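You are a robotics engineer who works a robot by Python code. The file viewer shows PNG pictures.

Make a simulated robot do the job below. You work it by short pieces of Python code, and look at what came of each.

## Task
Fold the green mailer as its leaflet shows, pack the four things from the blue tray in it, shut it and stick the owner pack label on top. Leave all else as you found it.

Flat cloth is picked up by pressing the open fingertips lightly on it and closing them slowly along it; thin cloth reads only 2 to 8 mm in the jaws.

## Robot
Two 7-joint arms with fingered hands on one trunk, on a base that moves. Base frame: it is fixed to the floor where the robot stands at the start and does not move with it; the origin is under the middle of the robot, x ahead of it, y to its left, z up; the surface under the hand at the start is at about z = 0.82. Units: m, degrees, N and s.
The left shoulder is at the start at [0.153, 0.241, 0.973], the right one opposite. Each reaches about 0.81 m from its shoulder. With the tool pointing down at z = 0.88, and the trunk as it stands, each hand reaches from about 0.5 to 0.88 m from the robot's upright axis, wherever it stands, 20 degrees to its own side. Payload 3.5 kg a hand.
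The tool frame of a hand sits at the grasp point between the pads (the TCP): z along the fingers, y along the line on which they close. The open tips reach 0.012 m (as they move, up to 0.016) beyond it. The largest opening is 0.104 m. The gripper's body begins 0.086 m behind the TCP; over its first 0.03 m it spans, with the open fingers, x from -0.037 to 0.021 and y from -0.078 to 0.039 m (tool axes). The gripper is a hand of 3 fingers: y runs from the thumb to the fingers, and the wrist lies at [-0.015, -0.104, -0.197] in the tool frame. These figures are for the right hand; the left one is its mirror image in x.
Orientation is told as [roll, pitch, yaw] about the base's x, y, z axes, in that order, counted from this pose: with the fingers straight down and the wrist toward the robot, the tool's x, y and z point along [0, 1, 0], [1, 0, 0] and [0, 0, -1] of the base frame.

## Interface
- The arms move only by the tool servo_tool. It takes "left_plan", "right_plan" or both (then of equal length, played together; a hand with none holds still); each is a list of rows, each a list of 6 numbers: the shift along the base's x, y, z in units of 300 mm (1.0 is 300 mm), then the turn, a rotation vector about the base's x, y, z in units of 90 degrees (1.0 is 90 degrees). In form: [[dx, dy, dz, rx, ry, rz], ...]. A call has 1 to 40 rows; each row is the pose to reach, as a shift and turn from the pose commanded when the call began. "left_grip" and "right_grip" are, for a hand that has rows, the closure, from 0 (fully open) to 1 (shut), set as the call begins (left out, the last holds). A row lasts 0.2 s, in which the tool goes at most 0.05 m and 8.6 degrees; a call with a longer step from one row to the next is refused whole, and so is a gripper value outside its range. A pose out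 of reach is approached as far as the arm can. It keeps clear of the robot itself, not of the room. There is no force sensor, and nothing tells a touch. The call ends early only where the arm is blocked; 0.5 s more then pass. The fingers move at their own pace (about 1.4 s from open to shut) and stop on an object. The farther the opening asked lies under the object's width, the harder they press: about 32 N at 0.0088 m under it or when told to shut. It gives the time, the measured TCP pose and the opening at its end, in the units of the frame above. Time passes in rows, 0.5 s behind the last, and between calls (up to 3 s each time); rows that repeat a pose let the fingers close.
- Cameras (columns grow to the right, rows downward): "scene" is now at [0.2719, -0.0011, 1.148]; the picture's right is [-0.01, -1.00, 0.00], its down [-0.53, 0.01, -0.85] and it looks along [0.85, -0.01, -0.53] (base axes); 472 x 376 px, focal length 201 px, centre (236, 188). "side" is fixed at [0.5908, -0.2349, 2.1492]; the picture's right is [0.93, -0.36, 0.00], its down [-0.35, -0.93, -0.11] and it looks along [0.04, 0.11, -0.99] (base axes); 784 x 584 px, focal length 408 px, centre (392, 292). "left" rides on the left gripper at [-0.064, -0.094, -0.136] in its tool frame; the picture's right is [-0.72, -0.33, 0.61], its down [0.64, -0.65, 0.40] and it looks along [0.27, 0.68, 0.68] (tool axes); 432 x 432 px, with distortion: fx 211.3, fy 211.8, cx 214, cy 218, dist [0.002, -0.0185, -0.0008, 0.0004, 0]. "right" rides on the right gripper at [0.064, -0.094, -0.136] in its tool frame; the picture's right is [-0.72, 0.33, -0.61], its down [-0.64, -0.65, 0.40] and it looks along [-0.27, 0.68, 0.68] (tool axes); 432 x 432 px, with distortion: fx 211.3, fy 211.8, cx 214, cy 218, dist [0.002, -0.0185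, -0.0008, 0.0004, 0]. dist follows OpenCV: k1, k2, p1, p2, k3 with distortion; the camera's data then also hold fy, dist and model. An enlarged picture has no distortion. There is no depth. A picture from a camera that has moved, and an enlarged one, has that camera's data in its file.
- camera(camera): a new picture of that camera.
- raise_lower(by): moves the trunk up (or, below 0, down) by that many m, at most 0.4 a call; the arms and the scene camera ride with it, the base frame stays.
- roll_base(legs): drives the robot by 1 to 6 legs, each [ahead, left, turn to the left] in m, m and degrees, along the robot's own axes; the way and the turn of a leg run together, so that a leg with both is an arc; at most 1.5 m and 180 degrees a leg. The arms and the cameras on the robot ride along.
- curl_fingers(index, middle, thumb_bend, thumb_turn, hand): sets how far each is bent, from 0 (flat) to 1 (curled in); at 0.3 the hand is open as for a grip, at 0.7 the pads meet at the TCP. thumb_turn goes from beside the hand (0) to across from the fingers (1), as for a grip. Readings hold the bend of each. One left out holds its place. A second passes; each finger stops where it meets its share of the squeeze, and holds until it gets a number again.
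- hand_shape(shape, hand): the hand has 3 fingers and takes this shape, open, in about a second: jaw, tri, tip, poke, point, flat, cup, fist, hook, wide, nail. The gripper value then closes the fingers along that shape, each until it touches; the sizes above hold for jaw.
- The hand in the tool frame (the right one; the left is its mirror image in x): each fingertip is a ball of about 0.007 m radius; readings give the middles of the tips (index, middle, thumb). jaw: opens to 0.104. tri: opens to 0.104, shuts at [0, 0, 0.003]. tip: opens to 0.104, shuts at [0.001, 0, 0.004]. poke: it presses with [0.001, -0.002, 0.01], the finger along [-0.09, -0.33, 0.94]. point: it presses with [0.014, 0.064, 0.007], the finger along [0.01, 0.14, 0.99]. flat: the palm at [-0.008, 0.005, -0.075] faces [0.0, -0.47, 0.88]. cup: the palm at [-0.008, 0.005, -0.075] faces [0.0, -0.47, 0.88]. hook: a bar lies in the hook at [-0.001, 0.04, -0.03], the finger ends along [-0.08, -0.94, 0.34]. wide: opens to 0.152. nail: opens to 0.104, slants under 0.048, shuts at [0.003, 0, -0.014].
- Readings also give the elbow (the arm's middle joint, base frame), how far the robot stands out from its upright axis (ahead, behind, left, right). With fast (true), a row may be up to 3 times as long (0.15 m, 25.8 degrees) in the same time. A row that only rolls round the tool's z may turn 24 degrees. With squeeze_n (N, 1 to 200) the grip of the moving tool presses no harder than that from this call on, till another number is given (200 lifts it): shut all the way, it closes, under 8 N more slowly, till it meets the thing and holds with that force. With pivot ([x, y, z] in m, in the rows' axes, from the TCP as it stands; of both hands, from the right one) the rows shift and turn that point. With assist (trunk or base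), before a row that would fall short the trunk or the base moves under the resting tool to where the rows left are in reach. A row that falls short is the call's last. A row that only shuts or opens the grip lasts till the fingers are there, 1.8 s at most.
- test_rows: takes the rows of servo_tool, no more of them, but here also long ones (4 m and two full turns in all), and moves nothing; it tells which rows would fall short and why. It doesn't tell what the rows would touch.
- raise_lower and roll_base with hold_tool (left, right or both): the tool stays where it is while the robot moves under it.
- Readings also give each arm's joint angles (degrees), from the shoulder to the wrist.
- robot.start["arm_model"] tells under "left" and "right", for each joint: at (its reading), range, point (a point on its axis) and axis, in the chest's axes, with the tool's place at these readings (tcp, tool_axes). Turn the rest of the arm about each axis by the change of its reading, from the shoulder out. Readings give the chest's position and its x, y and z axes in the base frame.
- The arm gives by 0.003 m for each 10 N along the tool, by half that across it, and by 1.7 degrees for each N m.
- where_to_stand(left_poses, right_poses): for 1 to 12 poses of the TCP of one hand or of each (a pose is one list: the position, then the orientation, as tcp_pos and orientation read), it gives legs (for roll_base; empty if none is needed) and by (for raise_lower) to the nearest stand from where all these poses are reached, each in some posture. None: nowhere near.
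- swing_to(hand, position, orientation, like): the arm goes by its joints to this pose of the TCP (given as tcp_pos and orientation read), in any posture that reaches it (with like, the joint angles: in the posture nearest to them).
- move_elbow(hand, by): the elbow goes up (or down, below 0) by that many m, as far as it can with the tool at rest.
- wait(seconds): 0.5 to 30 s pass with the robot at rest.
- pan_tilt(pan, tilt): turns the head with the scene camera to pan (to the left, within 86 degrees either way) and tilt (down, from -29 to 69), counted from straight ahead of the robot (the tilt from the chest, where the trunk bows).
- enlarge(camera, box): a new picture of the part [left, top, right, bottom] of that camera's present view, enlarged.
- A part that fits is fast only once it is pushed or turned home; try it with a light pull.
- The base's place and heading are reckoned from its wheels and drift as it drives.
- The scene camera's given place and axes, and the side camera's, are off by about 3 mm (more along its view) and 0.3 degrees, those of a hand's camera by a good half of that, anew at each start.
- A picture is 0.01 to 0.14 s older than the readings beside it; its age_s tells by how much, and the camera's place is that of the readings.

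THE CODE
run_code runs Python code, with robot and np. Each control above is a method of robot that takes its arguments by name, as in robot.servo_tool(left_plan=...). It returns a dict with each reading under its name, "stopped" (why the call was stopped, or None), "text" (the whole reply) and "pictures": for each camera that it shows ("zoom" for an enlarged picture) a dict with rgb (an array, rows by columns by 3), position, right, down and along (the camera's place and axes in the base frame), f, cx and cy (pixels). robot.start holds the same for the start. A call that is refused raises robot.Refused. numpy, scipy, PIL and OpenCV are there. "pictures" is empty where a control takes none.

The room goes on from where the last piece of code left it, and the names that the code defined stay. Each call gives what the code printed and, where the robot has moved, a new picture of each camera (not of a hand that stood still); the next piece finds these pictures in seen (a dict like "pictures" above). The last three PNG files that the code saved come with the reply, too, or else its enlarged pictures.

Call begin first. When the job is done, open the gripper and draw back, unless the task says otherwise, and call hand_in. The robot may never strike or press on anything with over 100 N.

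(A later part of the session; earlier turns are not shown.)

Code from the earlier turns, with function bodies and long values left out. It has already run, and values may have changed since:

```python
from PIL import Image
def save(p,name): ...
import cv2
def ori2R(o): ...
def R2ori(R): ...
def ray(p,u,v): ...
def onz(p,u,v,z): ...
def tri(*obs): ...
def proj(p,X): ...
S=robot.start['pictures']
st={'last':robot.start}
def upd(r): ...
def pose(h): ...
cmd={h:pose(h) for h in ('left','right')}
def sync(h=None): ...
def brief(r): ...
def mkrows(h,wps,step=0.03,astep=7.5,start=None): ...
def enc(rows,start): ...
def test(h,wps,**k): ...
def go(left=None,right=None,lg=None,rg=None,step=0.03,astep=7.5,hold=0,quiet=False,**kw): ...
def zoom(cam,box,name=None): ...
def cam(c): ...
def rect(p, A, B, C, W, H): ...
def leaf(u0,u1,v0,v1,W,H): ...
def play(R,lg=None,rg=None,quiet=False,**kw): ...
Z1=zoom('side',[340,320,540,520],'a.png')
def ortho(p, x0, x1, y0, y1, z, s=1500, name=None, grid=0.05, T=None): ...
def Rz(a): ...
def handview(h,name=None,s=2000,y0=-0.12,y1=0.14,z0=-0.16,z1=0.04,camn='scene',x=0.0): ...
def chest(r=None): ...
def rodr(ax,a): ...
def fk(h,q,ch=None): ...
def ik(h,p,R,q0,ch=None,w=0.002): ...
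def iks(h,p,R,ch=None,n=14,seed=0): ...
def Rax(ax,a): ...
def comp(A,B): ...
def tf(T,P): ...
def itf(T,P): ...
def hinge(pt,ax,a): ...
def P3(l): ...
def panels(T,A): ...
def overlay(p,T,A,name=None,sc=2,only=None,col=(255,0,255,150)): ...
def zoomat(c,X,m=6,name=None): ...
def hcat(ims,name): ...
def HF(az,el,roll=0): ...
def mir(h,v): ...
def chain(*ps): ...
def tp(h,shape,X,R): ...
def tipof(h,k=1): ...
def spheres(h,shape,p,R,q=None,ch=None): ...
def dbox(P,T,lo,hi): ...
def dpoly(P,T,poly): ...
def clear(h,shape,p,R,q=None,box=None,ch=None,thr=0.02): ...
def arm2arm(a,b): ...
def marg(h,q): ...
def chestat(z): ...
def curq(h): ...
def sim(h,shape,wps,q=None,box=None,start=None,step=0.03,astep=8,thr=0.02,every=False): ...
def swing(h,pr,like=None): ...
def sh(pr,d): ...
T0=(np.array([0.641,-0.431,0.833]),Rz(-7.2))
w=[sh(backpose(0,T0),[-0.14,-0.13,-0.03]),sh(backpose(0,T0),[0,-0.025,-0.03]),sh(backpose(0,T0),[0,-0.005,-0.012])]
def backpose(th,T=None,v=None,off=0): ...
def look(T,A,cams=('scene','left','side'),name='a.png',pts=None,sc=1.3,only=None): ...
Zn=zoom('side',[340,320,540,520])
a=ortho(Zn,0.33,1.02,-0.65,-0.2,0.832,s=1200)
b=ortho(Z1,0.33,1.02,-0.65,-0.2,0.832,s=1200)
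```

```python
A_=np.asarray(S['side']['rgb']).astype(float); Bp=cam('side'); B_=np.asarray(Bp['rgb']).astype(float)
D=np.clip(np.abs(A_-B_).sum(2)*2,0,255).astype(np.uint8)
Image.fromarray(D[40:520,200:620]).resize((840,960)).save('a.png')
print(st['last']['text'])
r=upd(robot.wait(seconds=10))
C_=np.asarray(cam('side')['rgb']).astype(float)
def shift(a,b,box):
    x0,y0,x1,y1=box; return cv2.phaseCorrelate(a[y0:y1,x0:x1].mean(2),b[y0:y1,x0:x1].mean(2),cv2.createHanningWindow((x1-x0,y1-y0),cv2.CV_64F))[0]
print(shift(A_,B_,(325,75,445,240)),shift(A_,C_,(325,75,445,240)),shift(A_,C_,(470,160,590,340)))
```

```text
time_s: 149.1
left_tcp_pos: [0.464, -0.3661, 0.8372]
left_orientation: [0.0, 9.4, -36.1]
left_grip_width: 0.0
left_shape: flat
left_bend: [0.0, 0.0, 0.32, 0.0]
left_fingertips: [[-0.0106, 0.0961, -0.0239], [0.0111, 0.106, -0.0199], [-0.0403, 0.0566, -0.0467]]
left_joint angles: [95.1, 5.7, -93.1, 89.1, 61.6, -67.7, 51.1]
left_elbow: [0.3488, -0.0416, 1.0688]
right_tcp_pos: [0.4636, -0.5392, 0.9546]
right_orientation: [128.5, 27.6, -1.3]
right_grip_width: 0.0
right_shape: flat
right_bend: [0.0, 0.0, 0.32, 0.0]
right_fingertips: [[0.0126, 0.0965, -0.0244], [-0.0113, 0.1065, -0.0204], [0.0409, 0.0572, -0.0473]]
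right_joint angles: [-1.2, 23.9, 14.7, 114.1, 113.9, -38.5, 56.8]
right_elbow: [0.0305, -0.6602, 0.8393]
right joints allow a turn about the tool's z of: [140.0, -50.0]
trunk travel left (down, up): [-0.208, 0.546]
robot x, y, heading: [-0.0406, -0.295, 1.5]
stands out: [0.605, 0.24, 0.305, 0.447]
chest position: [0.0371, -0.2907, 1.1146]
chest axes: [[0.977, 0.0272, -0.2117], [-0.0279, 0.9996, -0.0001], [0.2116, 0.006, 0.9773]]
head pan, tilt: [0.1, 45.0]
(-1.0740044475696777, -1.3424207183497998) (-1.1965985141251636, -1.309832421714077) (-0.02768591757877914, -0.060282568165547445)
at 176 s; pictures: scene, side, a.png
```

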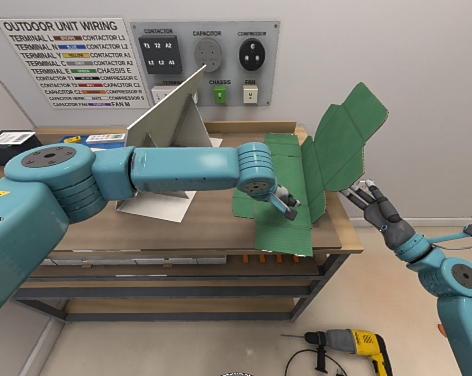

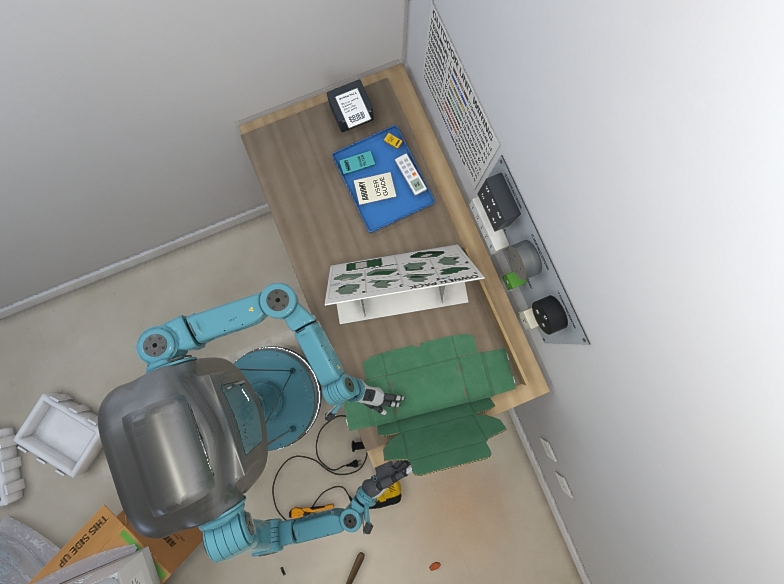

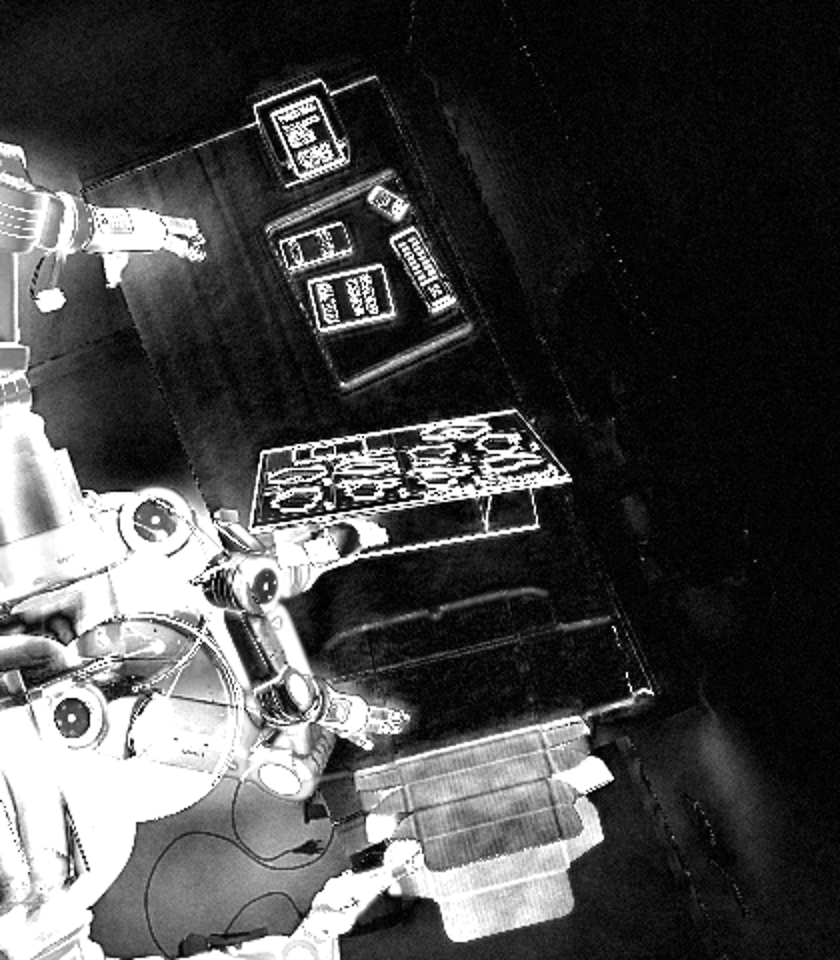

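```python
def boardshift():
    C_=np.asarray(cam('side')['rgb']).astype(float); s=shift(A_,C_,(325,75,445,240))
    d=onz(S['side'],385+s[0],160+s[1],0.84)-onz(S['side'],385,160,0.84); return d[:2].round(4)
T0=(np.array([0.641,-0.426,0.833]),Rz(-7.2))
def backpose2(th):
    Tk=panels(T0,{'B':th})['L'][0]; Tr=panels(T0,{'B':min(th,50+(th-50)*0.6)})['L'][0]
    return tp('right','flat',tf(Tk,[-0.06,-0.15,-0.009]),Tr[1]@HF(25,-18,180))
ths=list(range(60,123,6))+[123]
q=curq('right')
for th in ths:
    pr=backpose2(th); q,e=ik('right',*pr,q)
    print(th,q.round(0),clear('right','flat',*pr,q,box=(T0,{'B':th})),clear('left','flat',*pose('left'),box=(T0,{'B':th})),arm2arm(spheres('right','flat',*pr,q),spheres('left','flat',*pose('left'),curq('left'))))
```

```text
60 [  3.  30.   9. 116. 104. -33.  65.] {'B': 2, 'L': 0} {'table': 15, 'board': 1, 'base': -1, 'Sm': 11} 103
66 [  3.  33.   7. 119.  97. -31.  72.] {'B': 2, 'L': 1} {'table': 15, 'board': 1, 'base': -1, 'Sm': 11} 99
72 [  4.  35.   5. 121.  89. -30.  79.] {'B': 2, 'L': 0} {'table': 15, 'board': 1, 'base': -1, 'Sm': 11} 96
78 [  6.  35.   4. 123.  79. -32.  87.] {'B': 2, 'L': 0} {'table': 15, 'board': 1, 'base': -1, 'Sm': 11} 92
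84 [  8.  35.   3. 125.  71. -36.  92.] {'B': 2, 'L': 0} {'table': 15, 'board': 1, 'base': -1, 'Sm': 11} 87
90 [ 10.  34.   1. 127.  64. -39.  97.] {'B': 2, 'L': 1} {'table': 15, 'board': 1, 'base': -1, 'Sm': 11} 82
96 [ 13.  33.  -0. 128.  58. -44. 100.] {'B': 2, 'L': 1} {'table': 15, 'board': 1, 'base': -1, 'Sm': 11} 78
102 [ 15.  32.  -3. 129.  53. -48. 102.] {'B': 2, 'L': 1} {'table': 15, 'board': 1, 'base': -1, 'Sm': 11} 73
108 [ 17.  31.  -5. 130.  48. -52. 104.] {'B': 2, 'L': 1} {'table': 15, 'board': 1, 'base': -1, 'EBm': 18, 'Sm': 11} 67
114 [ 20.  30.  -8. 131.  43. -55. 105.] {'B': 2, 'L': 1} {'table': 15, 'board': 1, 'base': -1, 'EBm': 13, 'Sm': 11} 61
120 [ 22.  29. -10. 131.  39. -59. 106.] {'B': 2, 'L': 1} {'table': 15, 'board': 1, 'base': -1, 'EBm': 7, 'Sm': 11, 'Dm': 15} 55
123 [ 23.  28. -12. 131.  37. -61. 106.] {'B': 2, 'L': 1} {'table': 15, 'board': 1, 'base': -1, 'EBm': 4, 'Sm': 11, 'Dm': 8} 52
at 176 s; pictures: none, as the robot has not moved
```

```python
print(boardshift())
r=go(right=[backpose2(t) for t in list(range(56,122,6))+[122]],step=0.015,hold=1)
r=go(right=[backpose2(t) for t in range(116,55,-10)],step=0.02)
print(boardshift())
Z=look(T0,{'B':90},name='b.png')
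```

```text
[-0.0025  0.0058]
right err [-0.0012 -0.0027  0.0014] 0.6
t=183.8 stopped=None
 left [ 0.4642 -0.3662  0.8374] [  0.2   9.3 -36. ] w=0.0000 q=[ 95.1   5.7 -93.   89.1  61.6 -67.8  51.1]
 right [ 0.4972 -0.4015  0.9548] [ 80.4  23.1 -23.5] w=0.0000 q=[ 24.3  34.1 -15.2 131.5  36.3 -57.1 111.9]
t=186.9 stopped=None
 left [ 0.4642 -0.366   0.8368] [  0.1   9.4 -36. ] w=0.0000 q=[ 95.    5.6 -93.1  89.   61.7 -67.8  51. ]
 right [ 0.4811 -0.5239  0.96  ] [124.2  27.7  -3.3] w=0.0000 q=[  1.3  32.7   7.3 114.6 114.1 -29.6  58.1]
[-0.0024  0.0069]
at 193 s; pictures: scene, right, side, b.png
```

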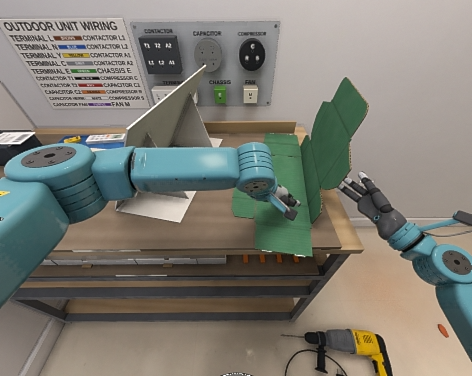

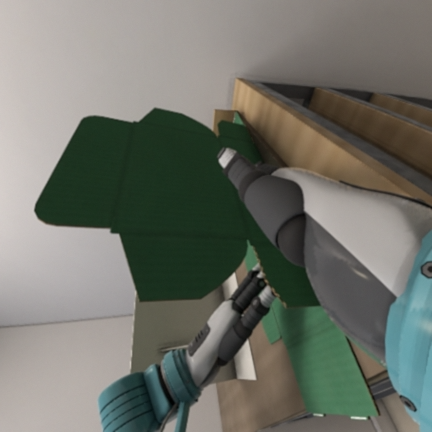

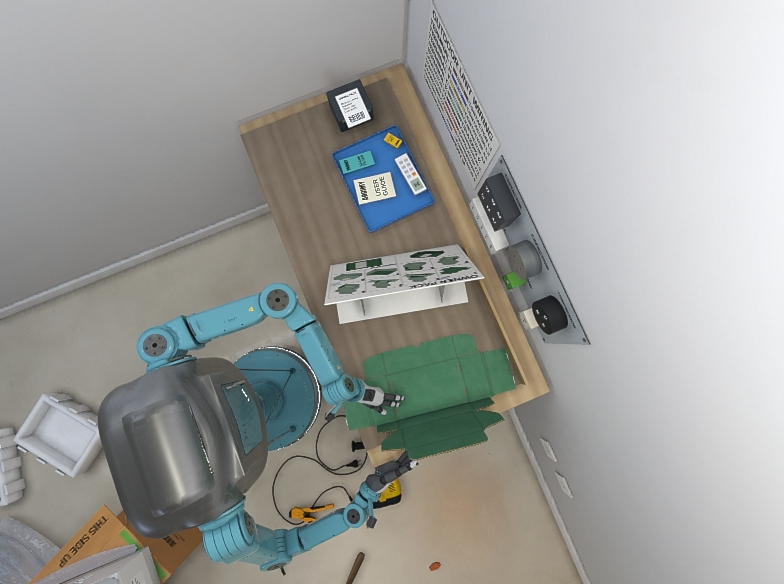

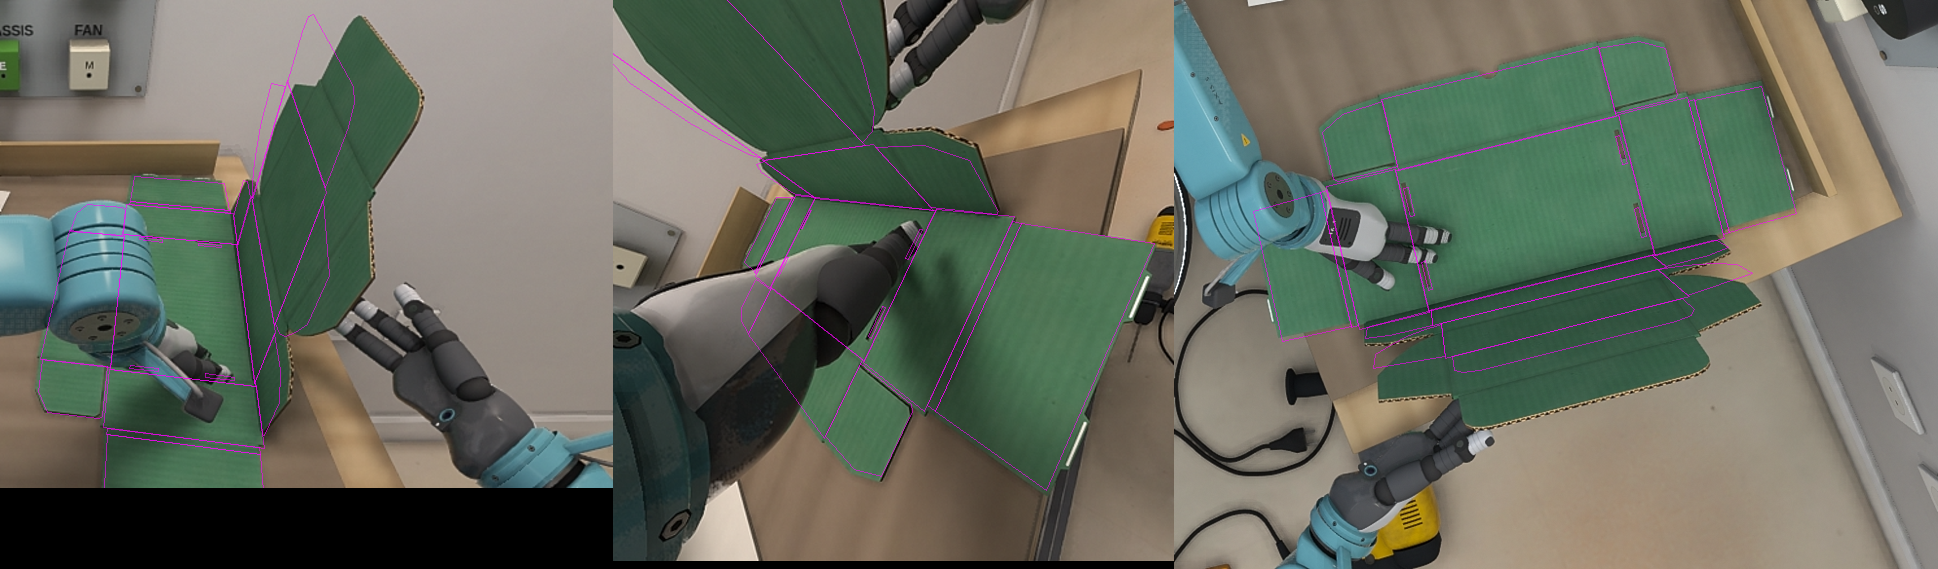

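```python
T0=(np.array([0.6405,-0.425,0.833]),Rz(-7.2))
holdL2=tp('left','flat',tf(T0,[-0.08,0.03,0.008]),HF(-42,40,0))
q=sim('left','flat',[sh(cmd['left'],[0,0,0.025]),sh(holdL2,[0,0,0.015]),holdL2],box=(T0,{'B':81}),thr=0.05)
qr=curq('right')
for th in (120,128,134,138):
    pr=backpose2(th); qr,e=ik('right',*pr,qr)
    print(th,qr.round(0),clear('right','flat',*pr,qr,box=(T0,{'B':th})),clear('left','flat',*holdL2,box=(T0,{'B':th})),arm2arm(spheres('right','flat',*pr,qr),spheres('left','flat',*holdL2,q)))
```

```text
left rows 4 ikerr 0.00 margin 28 q_end [ 95.  14. -92.  93.  65. -64.  40.] {'table': 16, 'board': 2, 'leaflet': 22, 'base': 0, 'B': 47, 'EBm': 42, 'Sm': 14, 'F': 32, 'EFm': 40}
120 [ 21.  18.  -4. 131.  39. -66.  96.] {'B': 2, 'L': 1} {'table': 16, 'board': 2, 'base': 0, 'Sm': 14} 76
128 [ 23.  17.  -8. 131.  33. -70.  96.] {'B': 2, 'L': 1} {'table': 16, 'board': 2, 'base': 0, 'Sm': 14} 67
134 [ 24.  17. -11. 131.  29. -72.  96.] {'B': 2, 'L': 1} {'table': 16, 'board': 2, 'base': 0, 'Sm': 14, 'Dm': 13} 60
138 [ 25.  16. -13. 130.  27. -74.  96.] {'B': 2, 'L': 1} {'table': 16, 'board': 2, 'base': 0, 'Sm': 14, 'Dm': 0} 55
at 193 s; pictures: none, as the robot has not moved
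```

```python
r=go(left=[sh(cmd['left'],[0,0,0.025]),sh(holdL2,[0,0,0.015]),sh(holdL2,[0,0,0.002])],step=0.015,quiet=True)
r=go(left=[sh(holdL2,[0,0,-0.007])],step=0.004); print(tipof('left'))
r=go(right=[backpose2(t) for t in list(range(68,134,6))+[134]],step=0.015,hold=3)
Zk=zoomat('scene',tf(T0,np.array([(-.2,-.15,0),(.2,.15,0),(-.2,.15,0),(-.17,-.2,.25),(.17,.2,.25)])))
r=go(right=[backpose2(t) for t in range(126,60,-10)],step=0.02)
print(boardshift())
Z=look(T0,{'B':90},name='b.png')
overlay(Zk,T0,{'B':134},'a.png')
```

```text
left err [-0.0001 -0.0008  0.0028] 0.9
t=200.0 stopped=None
 left [ 0.4775 -0.3218  0.8334] [  0.2   8.  -41.9] w=0.0000 q=[ 93.4  14.4 -91.5  93.2  62.8 -63.9  40.4]
 right [ 0.4818 -0.5233  0.9592] [124.4  27.6  -3.2] w=0.0000 q=[  1.3  32.3   7.2 114.5 114.1 -29.6  58. ]
[ 0.5656 -0.3866  0.8405]
t=204.3 stopped=None
 left [ 0.4786 -0.3225  0.8337] [  0.3   7.6 -41.9] w=0.0000 q=[ 93.3  14.6 -91.5  93.4  62.3 -63.6  40.6]
 right [ 0.4997 -0.3784  0.9381] [ 73.   20.7 -26.1] w=0.0000 q=[ 30.1  33.8 -24.  131.   28.7 -62.7 114.9]
t=209.4 stopped=None
 left [ 0.4786 -0.3225  0.8335] [  0.1   7.6 -41.9] w=0.0000 q=[ 93.3  14.6 -91.5  93.4  62.4 -63.6  40.6]
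 right [ 0.484  -0.5052  0.9688] [117.4  27.9  -6.5] w=0.0000 q=[  2.5  44.2  -0.5 119.1 108.2 -18.5  66.3]
[-0.0023  0.008 ]
at 215 s; pictures: scene, right, left, side, b.png, a.png
```

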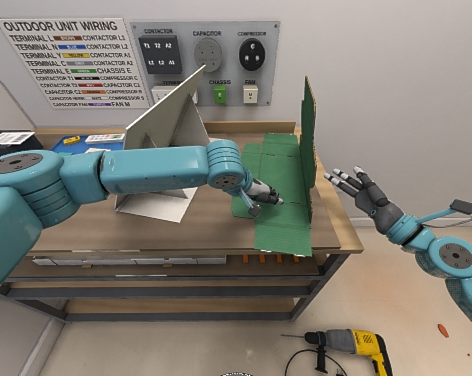

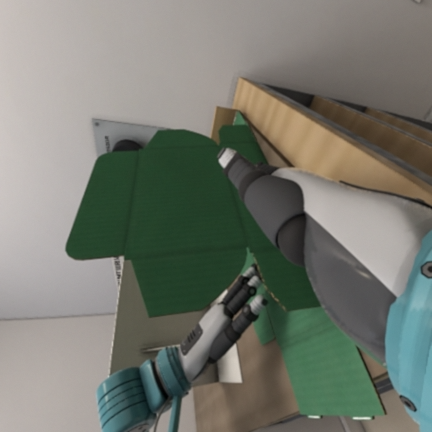

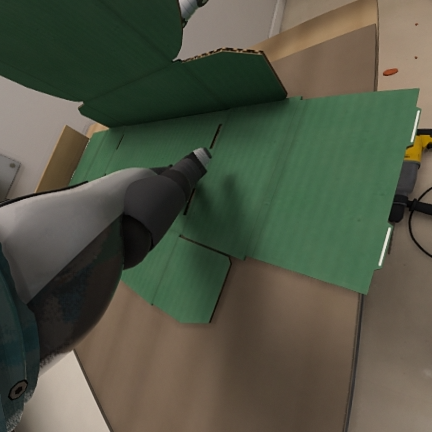

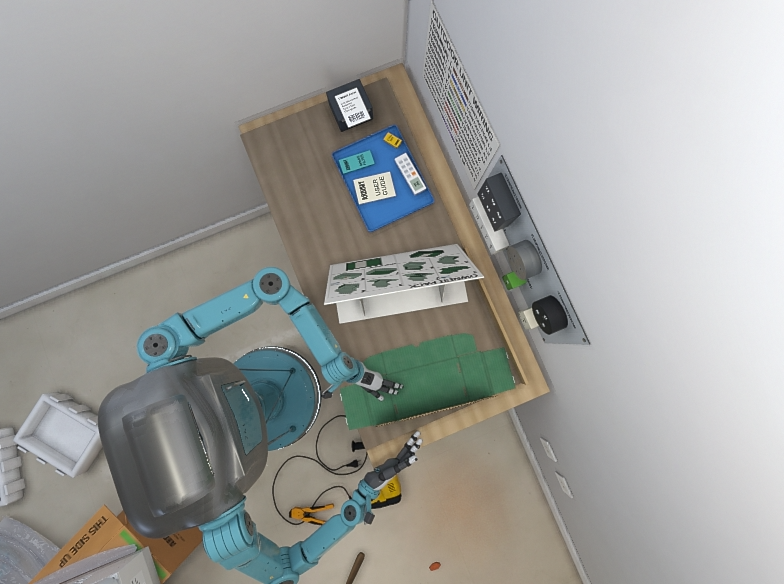

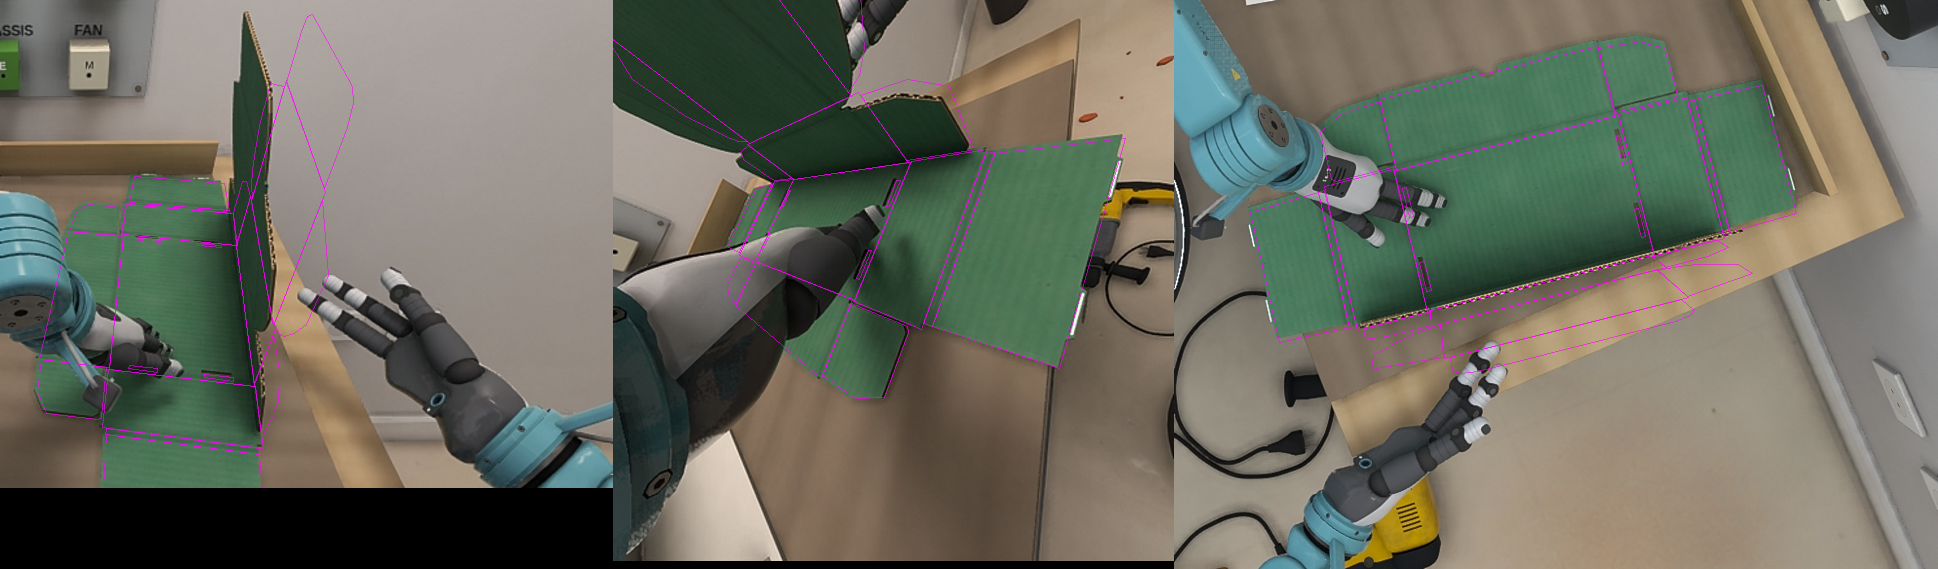

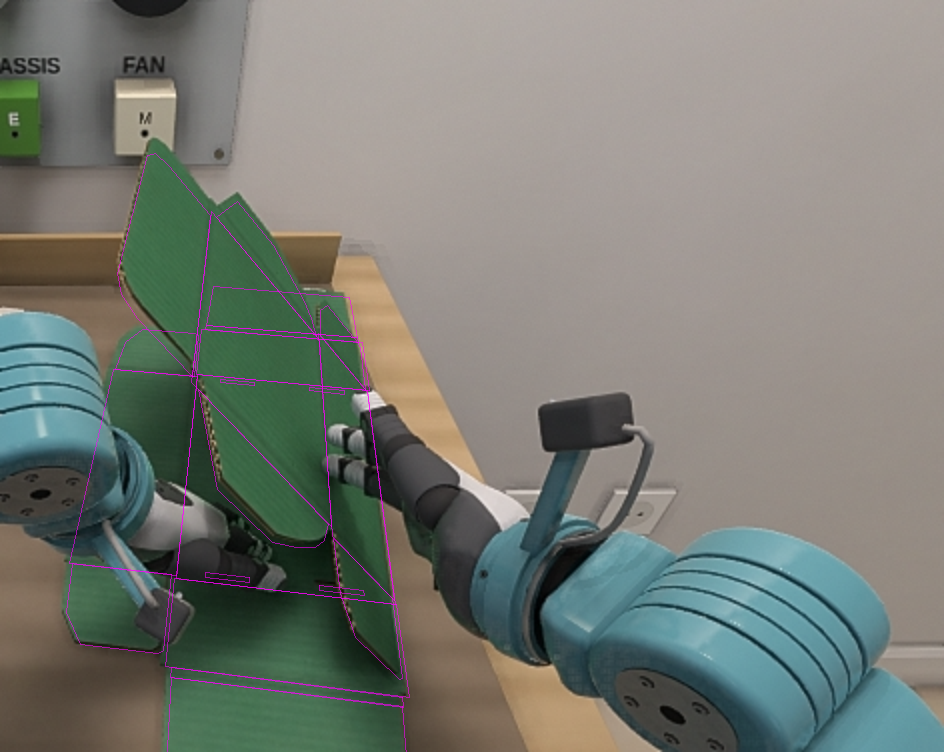

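```python
Rin=HF(-17,15,90)
def backin(th,u=-0.09,off=0):
    Tk=panels(T0,{'B':th})['B'][0]
    return tp('right','flat',tf(Tk,[u,-0.128,0.009+off]),Rin)
w=[sh(cmd['right'],[-0.06,-0.01,0.0]),tp('right','flat',tf(T0,[-0.215,-0.10,0.08]),HF(0,15,90)),backin(112,u=-0.215),backin(112)]
rows=mkrows('right',w+[backin(t) for t in range(106,50,-6)],0.02); q=curq('right'); Ls=spheres('left','flat',*pose('left'),curq('left'))
for p,R in rows[::2]:
    q,e=ik('right',p,R,q); print(q.round(0),round(e,2),clear('right','flat',p,R,q,box=(T0,{'B':101})),arm2arm(spheres('right','flat',p,R,q),Ls))
print(clear('right','flat',*backin(56),box=(T0,{'B':56})))
```

```text
[ -2.  43.   3. 121. 110. -20.  65.] 0.0 {} 130
[-10.  41.   9. 126. 111. -22.  62.] 0.0 {} 130
[-19.  46.  11. 133. 104. -13.  66.] 0.0 {} 126
[-19.  30.  14. 142.  69. -29.  83.] 0.42 {} 120
[-20.  21.  11. 142.  68. -32.  66.] 3.42 {} 118
[-25.   1.   9. 142.  70. -36.  38.] 6.04 {} 123
[-31. -21.  -4. 142.  52. -30.  28.] 5.16 {} 101
[-34. -21. -22. 142.  -5. -20.  70.] 2.86 {} 81
[-27. -21. -26. 142. -25. -30.  87.] 0.86 {'EBm': 17} 60
[-17. -21. -22. 141. -20. -39.  85.] 0.0 {'EBm': 10} 42
[ -8. -21. -18. 136. -17. -43.  85.] 0.0 {'B': 14, 'EBm': 7, 'Dm': 8} 40
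[ -0. -20. -14. 131. -15. -45.  86.] 0.0 {'B': 9, 'L': 8, 'EBm': 5, 'Dm': 5} 36
[  0. -19. -12. 133. -13. -47.  85.] 0.0 {'B': -3, 'L': -3, 'EBm': -5, 'Dm': -7} 48
[  1. -17. -11. 134. -11. -48.  85.] 0.0 {'B': -5, 'L': -2, 'EBm': -3, 'Dm': -11} 60
[  1. -15.  -9. 135.  -8. -49.  85.] 0.0 {'B': 7, 'L': 9, 'EBm': 8, 'Dm': -1} 71
[  1. -13.  -8. 136.  -6. -49.  86.] 0.0 {'B': 18, 'EBm': 19, 'Dm': 10} 81
[  0. -11.  -6. 136.  -3. -49.  86.] 0.0 {} 91
{'B': 1, 'L': 8, 'EBm': 3, 'Dm': 10}
at 215 s; pictures: none, as the robot has not moved
```

```python
wR=[sh(cmd['right'],[0,-0.06,0.03]),tp('right','flat',[0.56,-0.66,1.05],HF(10,15,70)),tp('right','flat',[0.55,-0.64,1.12],HF(10,35,10))]
sim('right','flat',wR,box=(T0,{'B':101}),thr=0.05); t=test('right',wR)
r=go(right=wR)
p0=sh(cmd['left'],[0,0,0.003])
r=go(left=[p0,sh(p0,[-0.12,-0.015,0])],step=0.008)
print(boardshift())
T1=(T0[0]+[-0.12,-0.015,0],T0[1])
Z=look(T1,{'B':101},name='b.png')
```

```text
right rows 18 ikerr 0.00 margin 21 q_end [ -4. 108.  44. 108. 107. -75.  31.] {}
every row is in reach
right fingertips at the last pose, as now bent (base frame): [[0.539, -0.619, 1.128], [0.547, -0.64, 1.116], [0.5, -0.598, 1.157]]
t=224.8 stopped=None
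 left [ 0.4785 -0.3225  0.8336] [  0.1   7.6 -41.9] w=0.0000 q=[ 93.5  14.6 -91.4  93.5  62.4 -63.7  40.6]
 right [ 0.4419 -0.6359  1.1097] [8.1 4.  4.7] w=0.0000 q=[ -5.6 108.1  45.5 108.5 106.  -76.   32. ]
t=229.0 stopped=None
 left [ 0.3588 -0.3367  0.8354] [  0.2   8.2 -41.6] w=0.0000 q=[ 92.7  14.  -94.3 117.3  52.9 -75.1  64.3]
 right [ 0.4423 -0.6358  1.1093] [8.2 4.  4.7] w=0.0000 q=[ -5.8 108.   45.4 108.6 105.9 -75.8  32.1]
[-0.0038  0.0073]
at 235 s; pictures: scene, right, left, side, b.png
```

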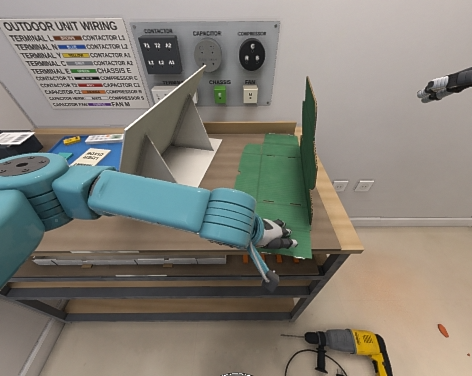

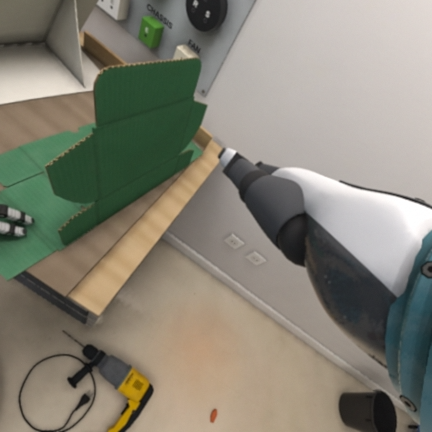

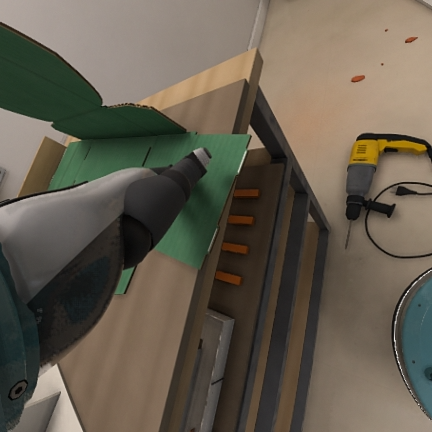

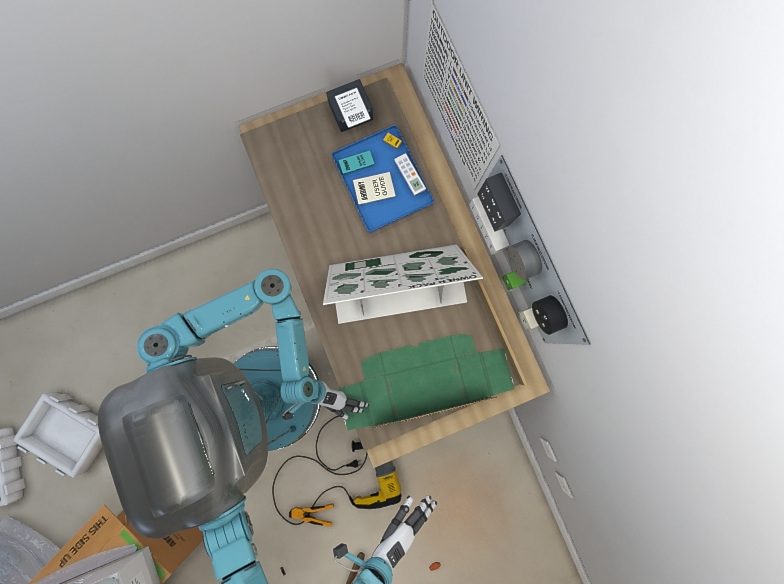

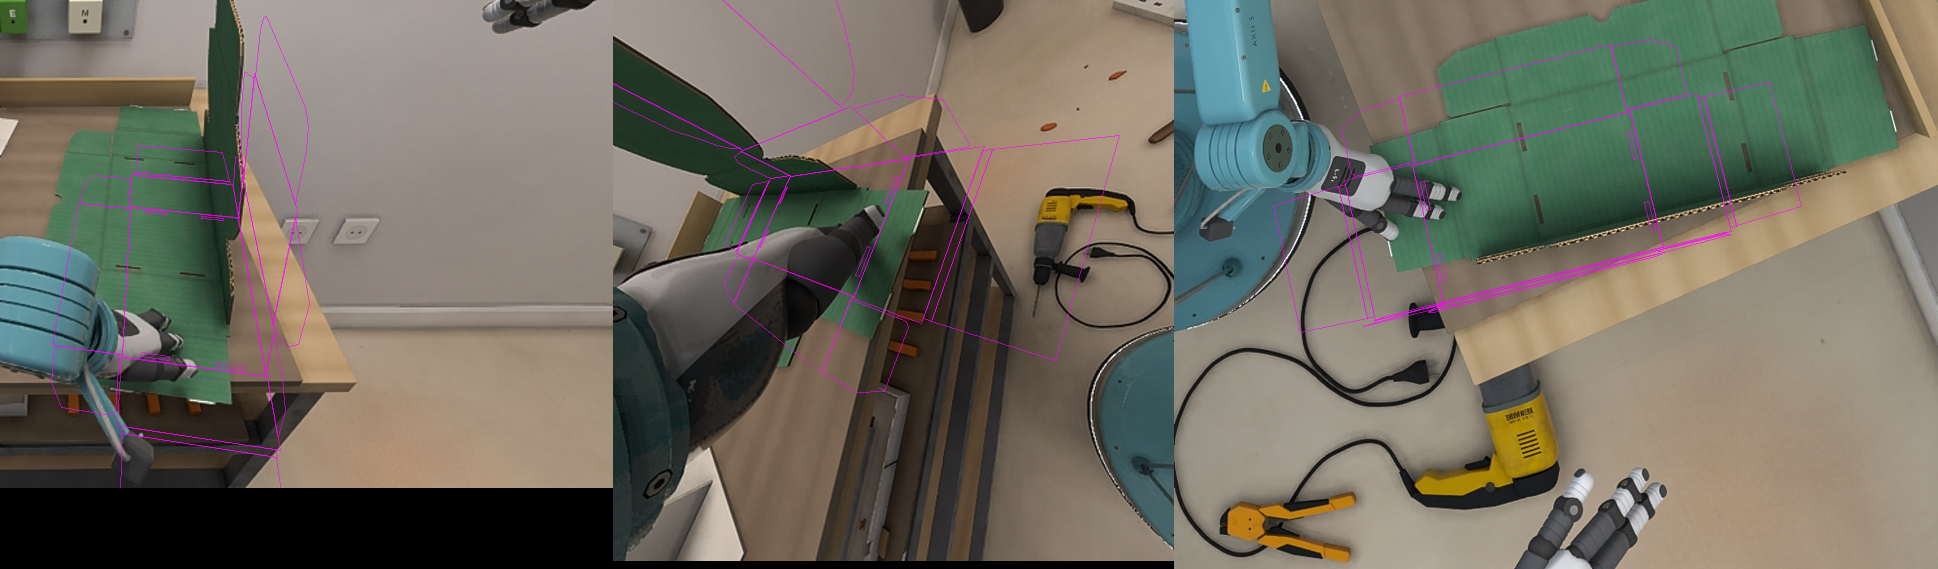

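```python
r=go(left=[sh(cmd['left'],[0,0,0.04]),tp('left','flat',[0.47,-0.30,1.0],HF(-35,35,0))])
r=upd(robot.roll_base(legs=[[-0.14,-0.045,0]])); sync(); print(r['robot x, y, heading'],r['chest position'])
def RP(yaw,pitch=-88): return ori2R([0,pitch,yaw])
for z in (1.0,1.06,1.12):
    ch=chestat(z); print(z)
    for p,yw in [((0.375,-0.41,0.833),-7),((0.22,-0.39,0.833),-7),((0.24,-0.40,0.833),-40),((0.28,-0.60,0.833),5),((0.45,-0.68,0.833),45)]:
        s=iks('right',np.array(p),RP(yw),ch,n=5); print('  ',p,yw,s[:2])
```

```text
t=240.9 stopped=None
 left [ 0.377  -0.2471  0.9879] [  0.    4.  -35.2] w=0.0000 q=[106.9  32.  -76.7 128.9  74.3 -83.5  61. ]
 right [ 0.4415 -0.6356  1.1101] [8.4 4.1 4.7] w=0.0000 q=[ -5.8 108.   45.4 108.5 105.9 -75.8  32. ]
[-0.176, -0.3434, 1.4] [-0.1025, -0.3403, 1.1157]
1.0
   (0.375, -0.41, 0.833) -7 [(32.0, array([  22.,   11.,  -49.,  112., -114.,  -57.,   95.]), array([ 0.  , -0.62,  0.69])), (7.0, array([  71.,   24., -103.,  112.,  101.,  108.,  -90.]), array([ 0.19, -0.67,  0.81]))]
   (0.22, -0.39, 0.833) -7 [(21.0, array([  34.,   21.,  -93.,  123.,   66.,   94., -107.]), array([ 0.04, -0.66,  0.71])), (2.0, array([-33., -21., -31., 123., -15.,  50., -28.]), array([-0.24, -0.46,  0.81]))]
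   (0.24, -0.4, 0.833) -40 [(20.0, array([  18.,   -3.,  -66.,  103., -132.,  -95.,   68.]), array([-0.03, -0.54,  0.69])), (14.0, array([  25.,   -1.,  -72.,  103.,   53.,  101., -116.]), array([ 0.  , -0.55,  0.69]))]
   (0.28, -0.6, 0.833) 5 [(11.0, array([  63.,   72., -112.,  133.,   80.,  100.,  -60.]), array([ 0.05, -0.86,  0.9 ])), (6.0, array([-13., -17.,  23., 133., -41.,  41.,  52.]), array([-0.17, -0.51,  0.74]))]
   (0.45, -0.68, 0.833) 45 [(48.0, array([ 33.,  28.,  16.,  73., -31.,  67.,  79.]), array([ 0.06, -0.73,  0.74])), (45.0, array([ 34.,  24.,  21.,  73., -38.,  70.,  83.]), array([ 0.07, -0.71,  0.74]))]
1.06
   (0.375, -0.41, 0.833) -7 [(34.0, array([  22.,   11.,  -50.,   97., -118.,  -64.,  108.]), array([-0.  , -0.62,  0.76])), (7.0, array([  63.,   21., -104.,   97.,  102.,  108.,  -78.]), array([ 0.16, -0.66,  0.85]))]
   (0.22, -0.39, 0.833) -7 [(35.0, array([  10.,   17.,  -68.,  109., -126.,  -79.,   96.]), array([-0.07, -0.64,  0.76])), (12.0, array([ 35.,  20., -96., 109.,  71., 103., -96.]), array([ 0.04, -0.66,  0.78]))]
   (0.24, -0.4, 0.833) -40 [(16.0, array([  15.,   -5.,  -62.,   89., -130.,  -99.,   81.]), array([-0.05, -0.53,  0.76])), (9.0, array([   1.,  -14.,  -46.,   89., -146.,  -88.,   94.]), array([-0.11, -0.49,  0.77]))]
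   (0.28, -0.6, 0.833) 5 [(11.0, array([  57.,   63., -112.,  118.,   82.,  104.,  -54.]), array([ 0.05, -0.84,  0.93])), (4.0, array([-10., -19.,  25., 118., -40.,  51.,  47.]), array([-0.16, -0.5 ,  0.78]))]
   (0.45, -0.68, 0.833) 45 [(35.0, array([ 38.,  25.,  14.,  51., -34.,  80.,  70.]), array([ 0.08, -0.71,  0.81])), (32.0, array([ 40.,  21.,  24.,  51., -45.,  83.,  74.]), array([ 0.09, -0.69,  0.81]))]
1.12
   (0.375, -0.41, 0.833) -7 [(9.0, array([  55.,   15., -103.,   78.,  102.,  106.,  -65.]), array([ 0.12, -0.63,  0.89])), (2.0, array([  7., -21.,  -7.,  78.,  -2.,  54., -24.]), array([-0.08, -0.47,  0.83]))]
   (0.22, -0.39, 0.833) -7 [(5.0, array([  35.,   17., -100.,   93.,   78.,  110.,  -84.]), array([ 0.04, -0.64,  0.84])), (2.0, array([-21., -21., -17.,  93.,  -7.,  63., -25.]), array([-0.21, -0.47,  0.87]))]
   (0.24, -0.4, 0.833) -40 [(11.0, array([  13.,   -9.,  -56.,   71., -128., -104.,   95.]), array([-0.06, -0.51,  0.82])), (8.0, array([   6.,  -15.,  -44.,   71., -140.,  -97.,  102.]), array([-0.09, -0.49,  0.83]))]
   (0.28, -0.6, 0.833) 5 [(8.0, array([  51.,   54., -112.,  101.,   86.,  107.,  -46.]), array([ 0.05, -0.81,  0.95])), (7.0, array([ -7., -16.,  27., 101., -36.,  58.,  38.]), array([-0.15, -0.51,  0.83]))]
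   (0.45, -0.68, 0.833) 45 []
at 243 s; pictures: scene, right, left, side
```

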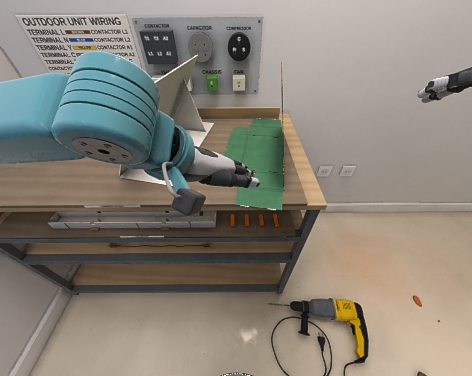

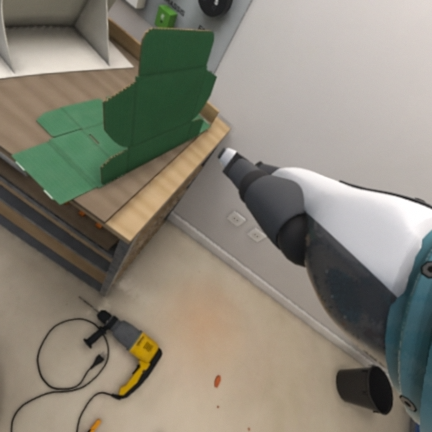

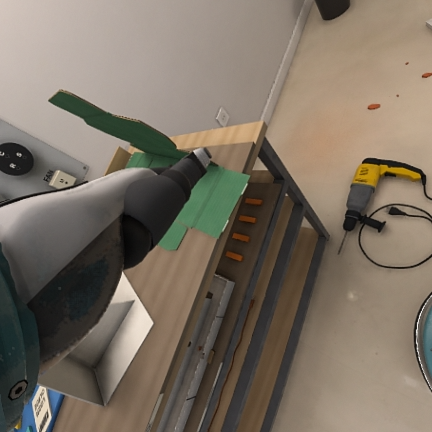

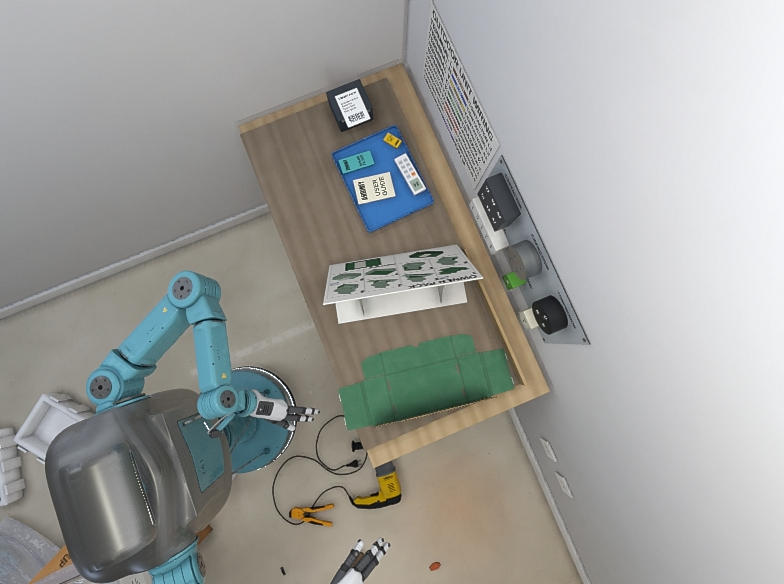

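```python
def RU(yaw,tilt=0): return Rz(yaw)@Rax((0,1,0),tilt)@np.array([[0,-1,0],[0,0,-1],[1,0,0.]]).T
print(np.linalg.det(RU(0)))
for z in (1.04,1.12):
    ch=chestat(z); print(z)
    for p,yw in [((0.375,-0.41,0.833),-7),((0.22,-0.39,0.833),-7),((0.24,-0.40,0.833),-30),((0.28,-0.60,0.833),15),((0.45,-0.68,0.833),55)]:
        s=iks('right',np.array(p),RU(yw),ch,n=6); print('  ',p,yw,s[:3])
```

```text
1.0
1.04
   (0.375, -0.41, 0.833) -7 [(10.0, array([  39.,    2.,  -50.,  125.,  -28., -105., -135.]), array([ 0.08, -0.56,  0.76])), (8.0, array([ 42.,   4., -52., 125., 155., 107.,  49.]), array([ 0.1 , -0.58,  0.77])), (8.0, array([  24.,  -15.,  -38.,  125.,  -42.,  -91., -155.]), array([ 0.01, -0.49,  0.75]))]
   (0.22, -0.39, 0.833) -7 [(5.0, array([   5.,   -9.,  -66.,  139.,  -66.,  -99., -147.]), array([-0.1 , -0.51,  0.74])), (2.0, array([ 19.,  -3., -72., 139., 121., 113.,  41.]), array([-0.03, -0.54,  0.73])), (2.0, array([ 119.,  -15., -118.,  139., -121.,  113.,  164.]), array([ 0.24, -0.47,  1.08]))]
   (0.24, -0.4, 0.833) -30 [(2.0, array([ 17., -18., -63., 122., 107., 113.,  48.]), array([-0.04, -0.47,  0.75])), (2.0, array([ 119.,  -15., -115.,  122., -107.,  113.,  169.]), array([ 0.24, -0.47,  1.08])), (2.0, array([  10.,  -21.,  -60.,  122.,  -78., -106., -134.]), array([-0.07, -0.45,  0.76]))]
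   (0.28, -0.6, 0.833) 15 []
   (0.45, -0.68, 0.833) 55 [(54.0, array([ 43.,  65., -20.,  89., -71.,  61., -56.]), array([ 0.05, -0.85,  0.92])), (46.0, array([ 40.,  61., -13.,  89., 103., -65., 126.]), array([ 0.05, -0.84,  0.9 ])), (45.0, array([ 38.,  56.,  -6.,  89., -82.,  70., -53.]), array([ 0.05, -0.83,  0.88]))]
1.12
   (0.375, -0.41, 0.833) -7 [(27.0, array([  29.,    4.,  -48.,  111.,  -28.,  -88., -128.]), array([ 0.03, -0.58,  0.83])), (10.0, array([  15.,  -13.,  -32.,  111.,  -40.,  -74., -148.]), array([-0.04, -0.5 ,  0.83])), (5.0, array([ 38.,  11., -58., 111., 159.,  93.,  63.]), array([ 0.07, -0.61,  0.85]))]
   (0.22, -0.39, 0.833) -7 [(16.0, array([  -4.,   -3.,  -55.,  128.,  -58.,  -83., -136.]), array([-0.15, -0.54,  0.82])), (16.0, array([  -4.,   -3.,  -55.,  128.,  -58.,  -83., -135.]), array([-0.14, -0.54,  0.82])), (6.0, array([ 25.,  10., -76., 128., 139., 109.,  66.]), array([-0.  , -0.6 ,  0.82]))]
   (0.24, -0.4, 0.833) -30 [(4.0, array([   1.,  -19.,  -50.,  112.,  -72.,  -91., -122.]), array([-0.12, -0.47,  0.84])), (2.0, array([ 20.,  -6., -64., 112., 125., 113.,  69.]), array([-0.02, -0.52,  0.82])), (2.0, array([  98.,  -11., -123.,  112., -125.,  113.,  161.]), array([ 0.21, -0.49,  1.07]))]
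   (0.28, -0.6, 0.833) 15 [(2.0, array([  94.,   76., -133.,  142.,  162.,   54.,   99.]), array([ 0.02, -0.87,  1.08])), (2.0, array([  -2.,  -21.,   27.,  142., -153.,   81.,  -45.]), array([-0.13, -0.49,  0.83])), (2.0, array([   6.,   74.,  -38.,  142.,   -6.,  -50., -108.]), array([-0.06, -0.87,  1.01]))]
   (0.45, -0.68, 0.833) 55 [(70.0, array([ 66.,  65., -71.,  72., -44.,  45., -80.]), array([ 0.06, -0.84,  1.03])), (56.0, array([ 43.,  55., -28.,  72., 107., -59., 112.]), array([ 0.05, -0.82,  0.97])), (55.0, array([ 42.,  54., -26.,  72., -74.,  60., -68.]), array([ 0.05, -0.82,  0.96]))]
at 243 s; pictures: none, as the robot has not moved
```

```python
r=go(left=[tp('left','flat',[0.36,-0.10,1.12],HF(-35,35,0))],right=[tp('right','flat',[0.42,-0.62,1.10],HF(10,10,0))])
r=upd(robot.raise_lower(by=-0.10)); sync(); brief(r); print(r['chest position'])
r=upd(robot.hand_shape(shape='jaw',hand='right'))
r=upd(robot.pan_tilt(pan=-10,tilt=30))
T1=(np.array([0.639,-0.425,0.833]),Rz(-7.2))
Z=look(T1,{'B':101},cams=('scene','left','right','side'),name='b.png',pts=[(-.28,-.1,0),(.28,-.1,0),(.28,.15,0),(-.28,.15,0)],sc=1.1)
```

```text
t=245.0 stopped=None
 left [ 0.2654 -0.0491  1.1068] [ -0.1   3.8 -35.2] w=0.0000 q=[114.7  67.9 -62.3 112.3 103.5 -91.1  12.9]
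 right [ 0.3265 -0.6265  1.0426] [ -0.4 -21.    9.8] w=0.0000 q=[ -9.2  98.5  38.5 137.1  62.1 -56.3  56.4]
t=246.7 stopped=None
 left [ 0.265  -0.0484  1.0098] [ -0.2   3.9 -35.1] w=0.0000 q=[ 100.2   63.8  -30.   119.   101.8 -105.4   19.9]
 right [ 0.3293 -0.6259  0.9418] [ -0.2 -20.5  10. ] w=0.0000 q=[ 22.8  89.5  20.6 143.9  65.6 -65.5  52.3]
[-0.0576, -0.3395, 1.0088]
at 249 s; pictures: scene, right, left, side
```

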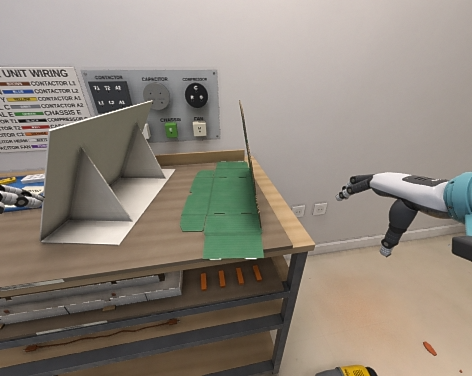

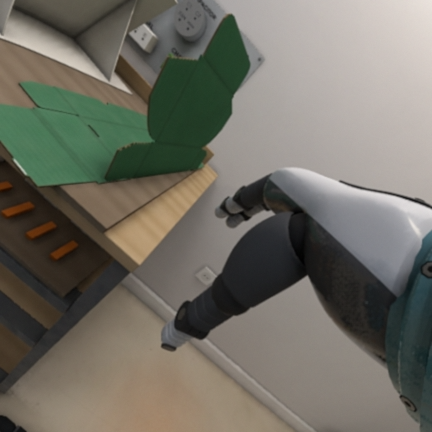

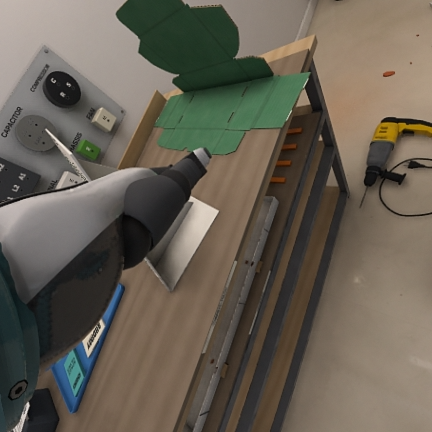

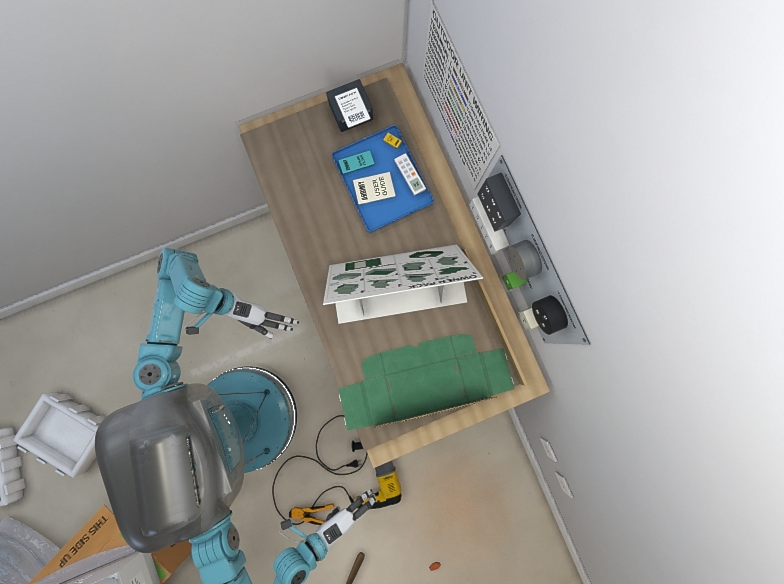

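```python
def hcat(ims,name,maxw=1950):
    ims=[Image.fromarray(np.asarray(i['rgb']).astype(np.uint8)) if isinstance(i,dict) else i for i in ims]
    W=sum(i.size[0] for i in ims);H=max(i.size[1] for i in ims); o=Image.new('RGB',(W,H)); x=0
    for i in ims: o.paste(i,(x,0)); x+=i.size[0]
    if W>maxw: o=o.resize((maxw,int(H*maxw/W)),Image.LANCZOS); print('scaled',maxw/W)
    o.save(name)
hcat([overlay(Z[c],T1,{'B':101},sc=1.4) for c in ('scene','left','right')],'b.png')
pin=(tf(T1,[-0.262,-0.012,0.0]),RP(-7,-87))
w=[(np.array([0.35,-0.56,0.90]),RP(5,-55)),sh(pin,[-0.04,0,0])]
sim('right','jaw',w,box=(T1,{'B':101}),thr=0.04)
t=test('right',w+[pin,sh(pin,[-0.16,0.01,0])])
```

```text
right rows 11 ikerr 11.09 margin 2 q_end [ -64.  145.   35.  140.  -52. -111.  112.] {}
right hand would fall short: row 1, 2, 3, 4, 5, 6, 7, 8, 9, 10, 11, 12, 13, 14, 15, 16, 17, 18, 19 (row 1: joint 4 at its end (1 is at the shoulder); short by 0.015 m and 7.0 degrees; the last pose is in reach with the trunk moved by 0.05 m; with assist the robot looks for a place from which the rows are in reach)
right fingertips at the last pose, as now bent (base frame): [[0.225, -0.388, 0.889], [0.224, -0.405, 0.891], [0.218, -0.393, 0.772]]
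at 249 s; pictures: scene, side, b.png
```

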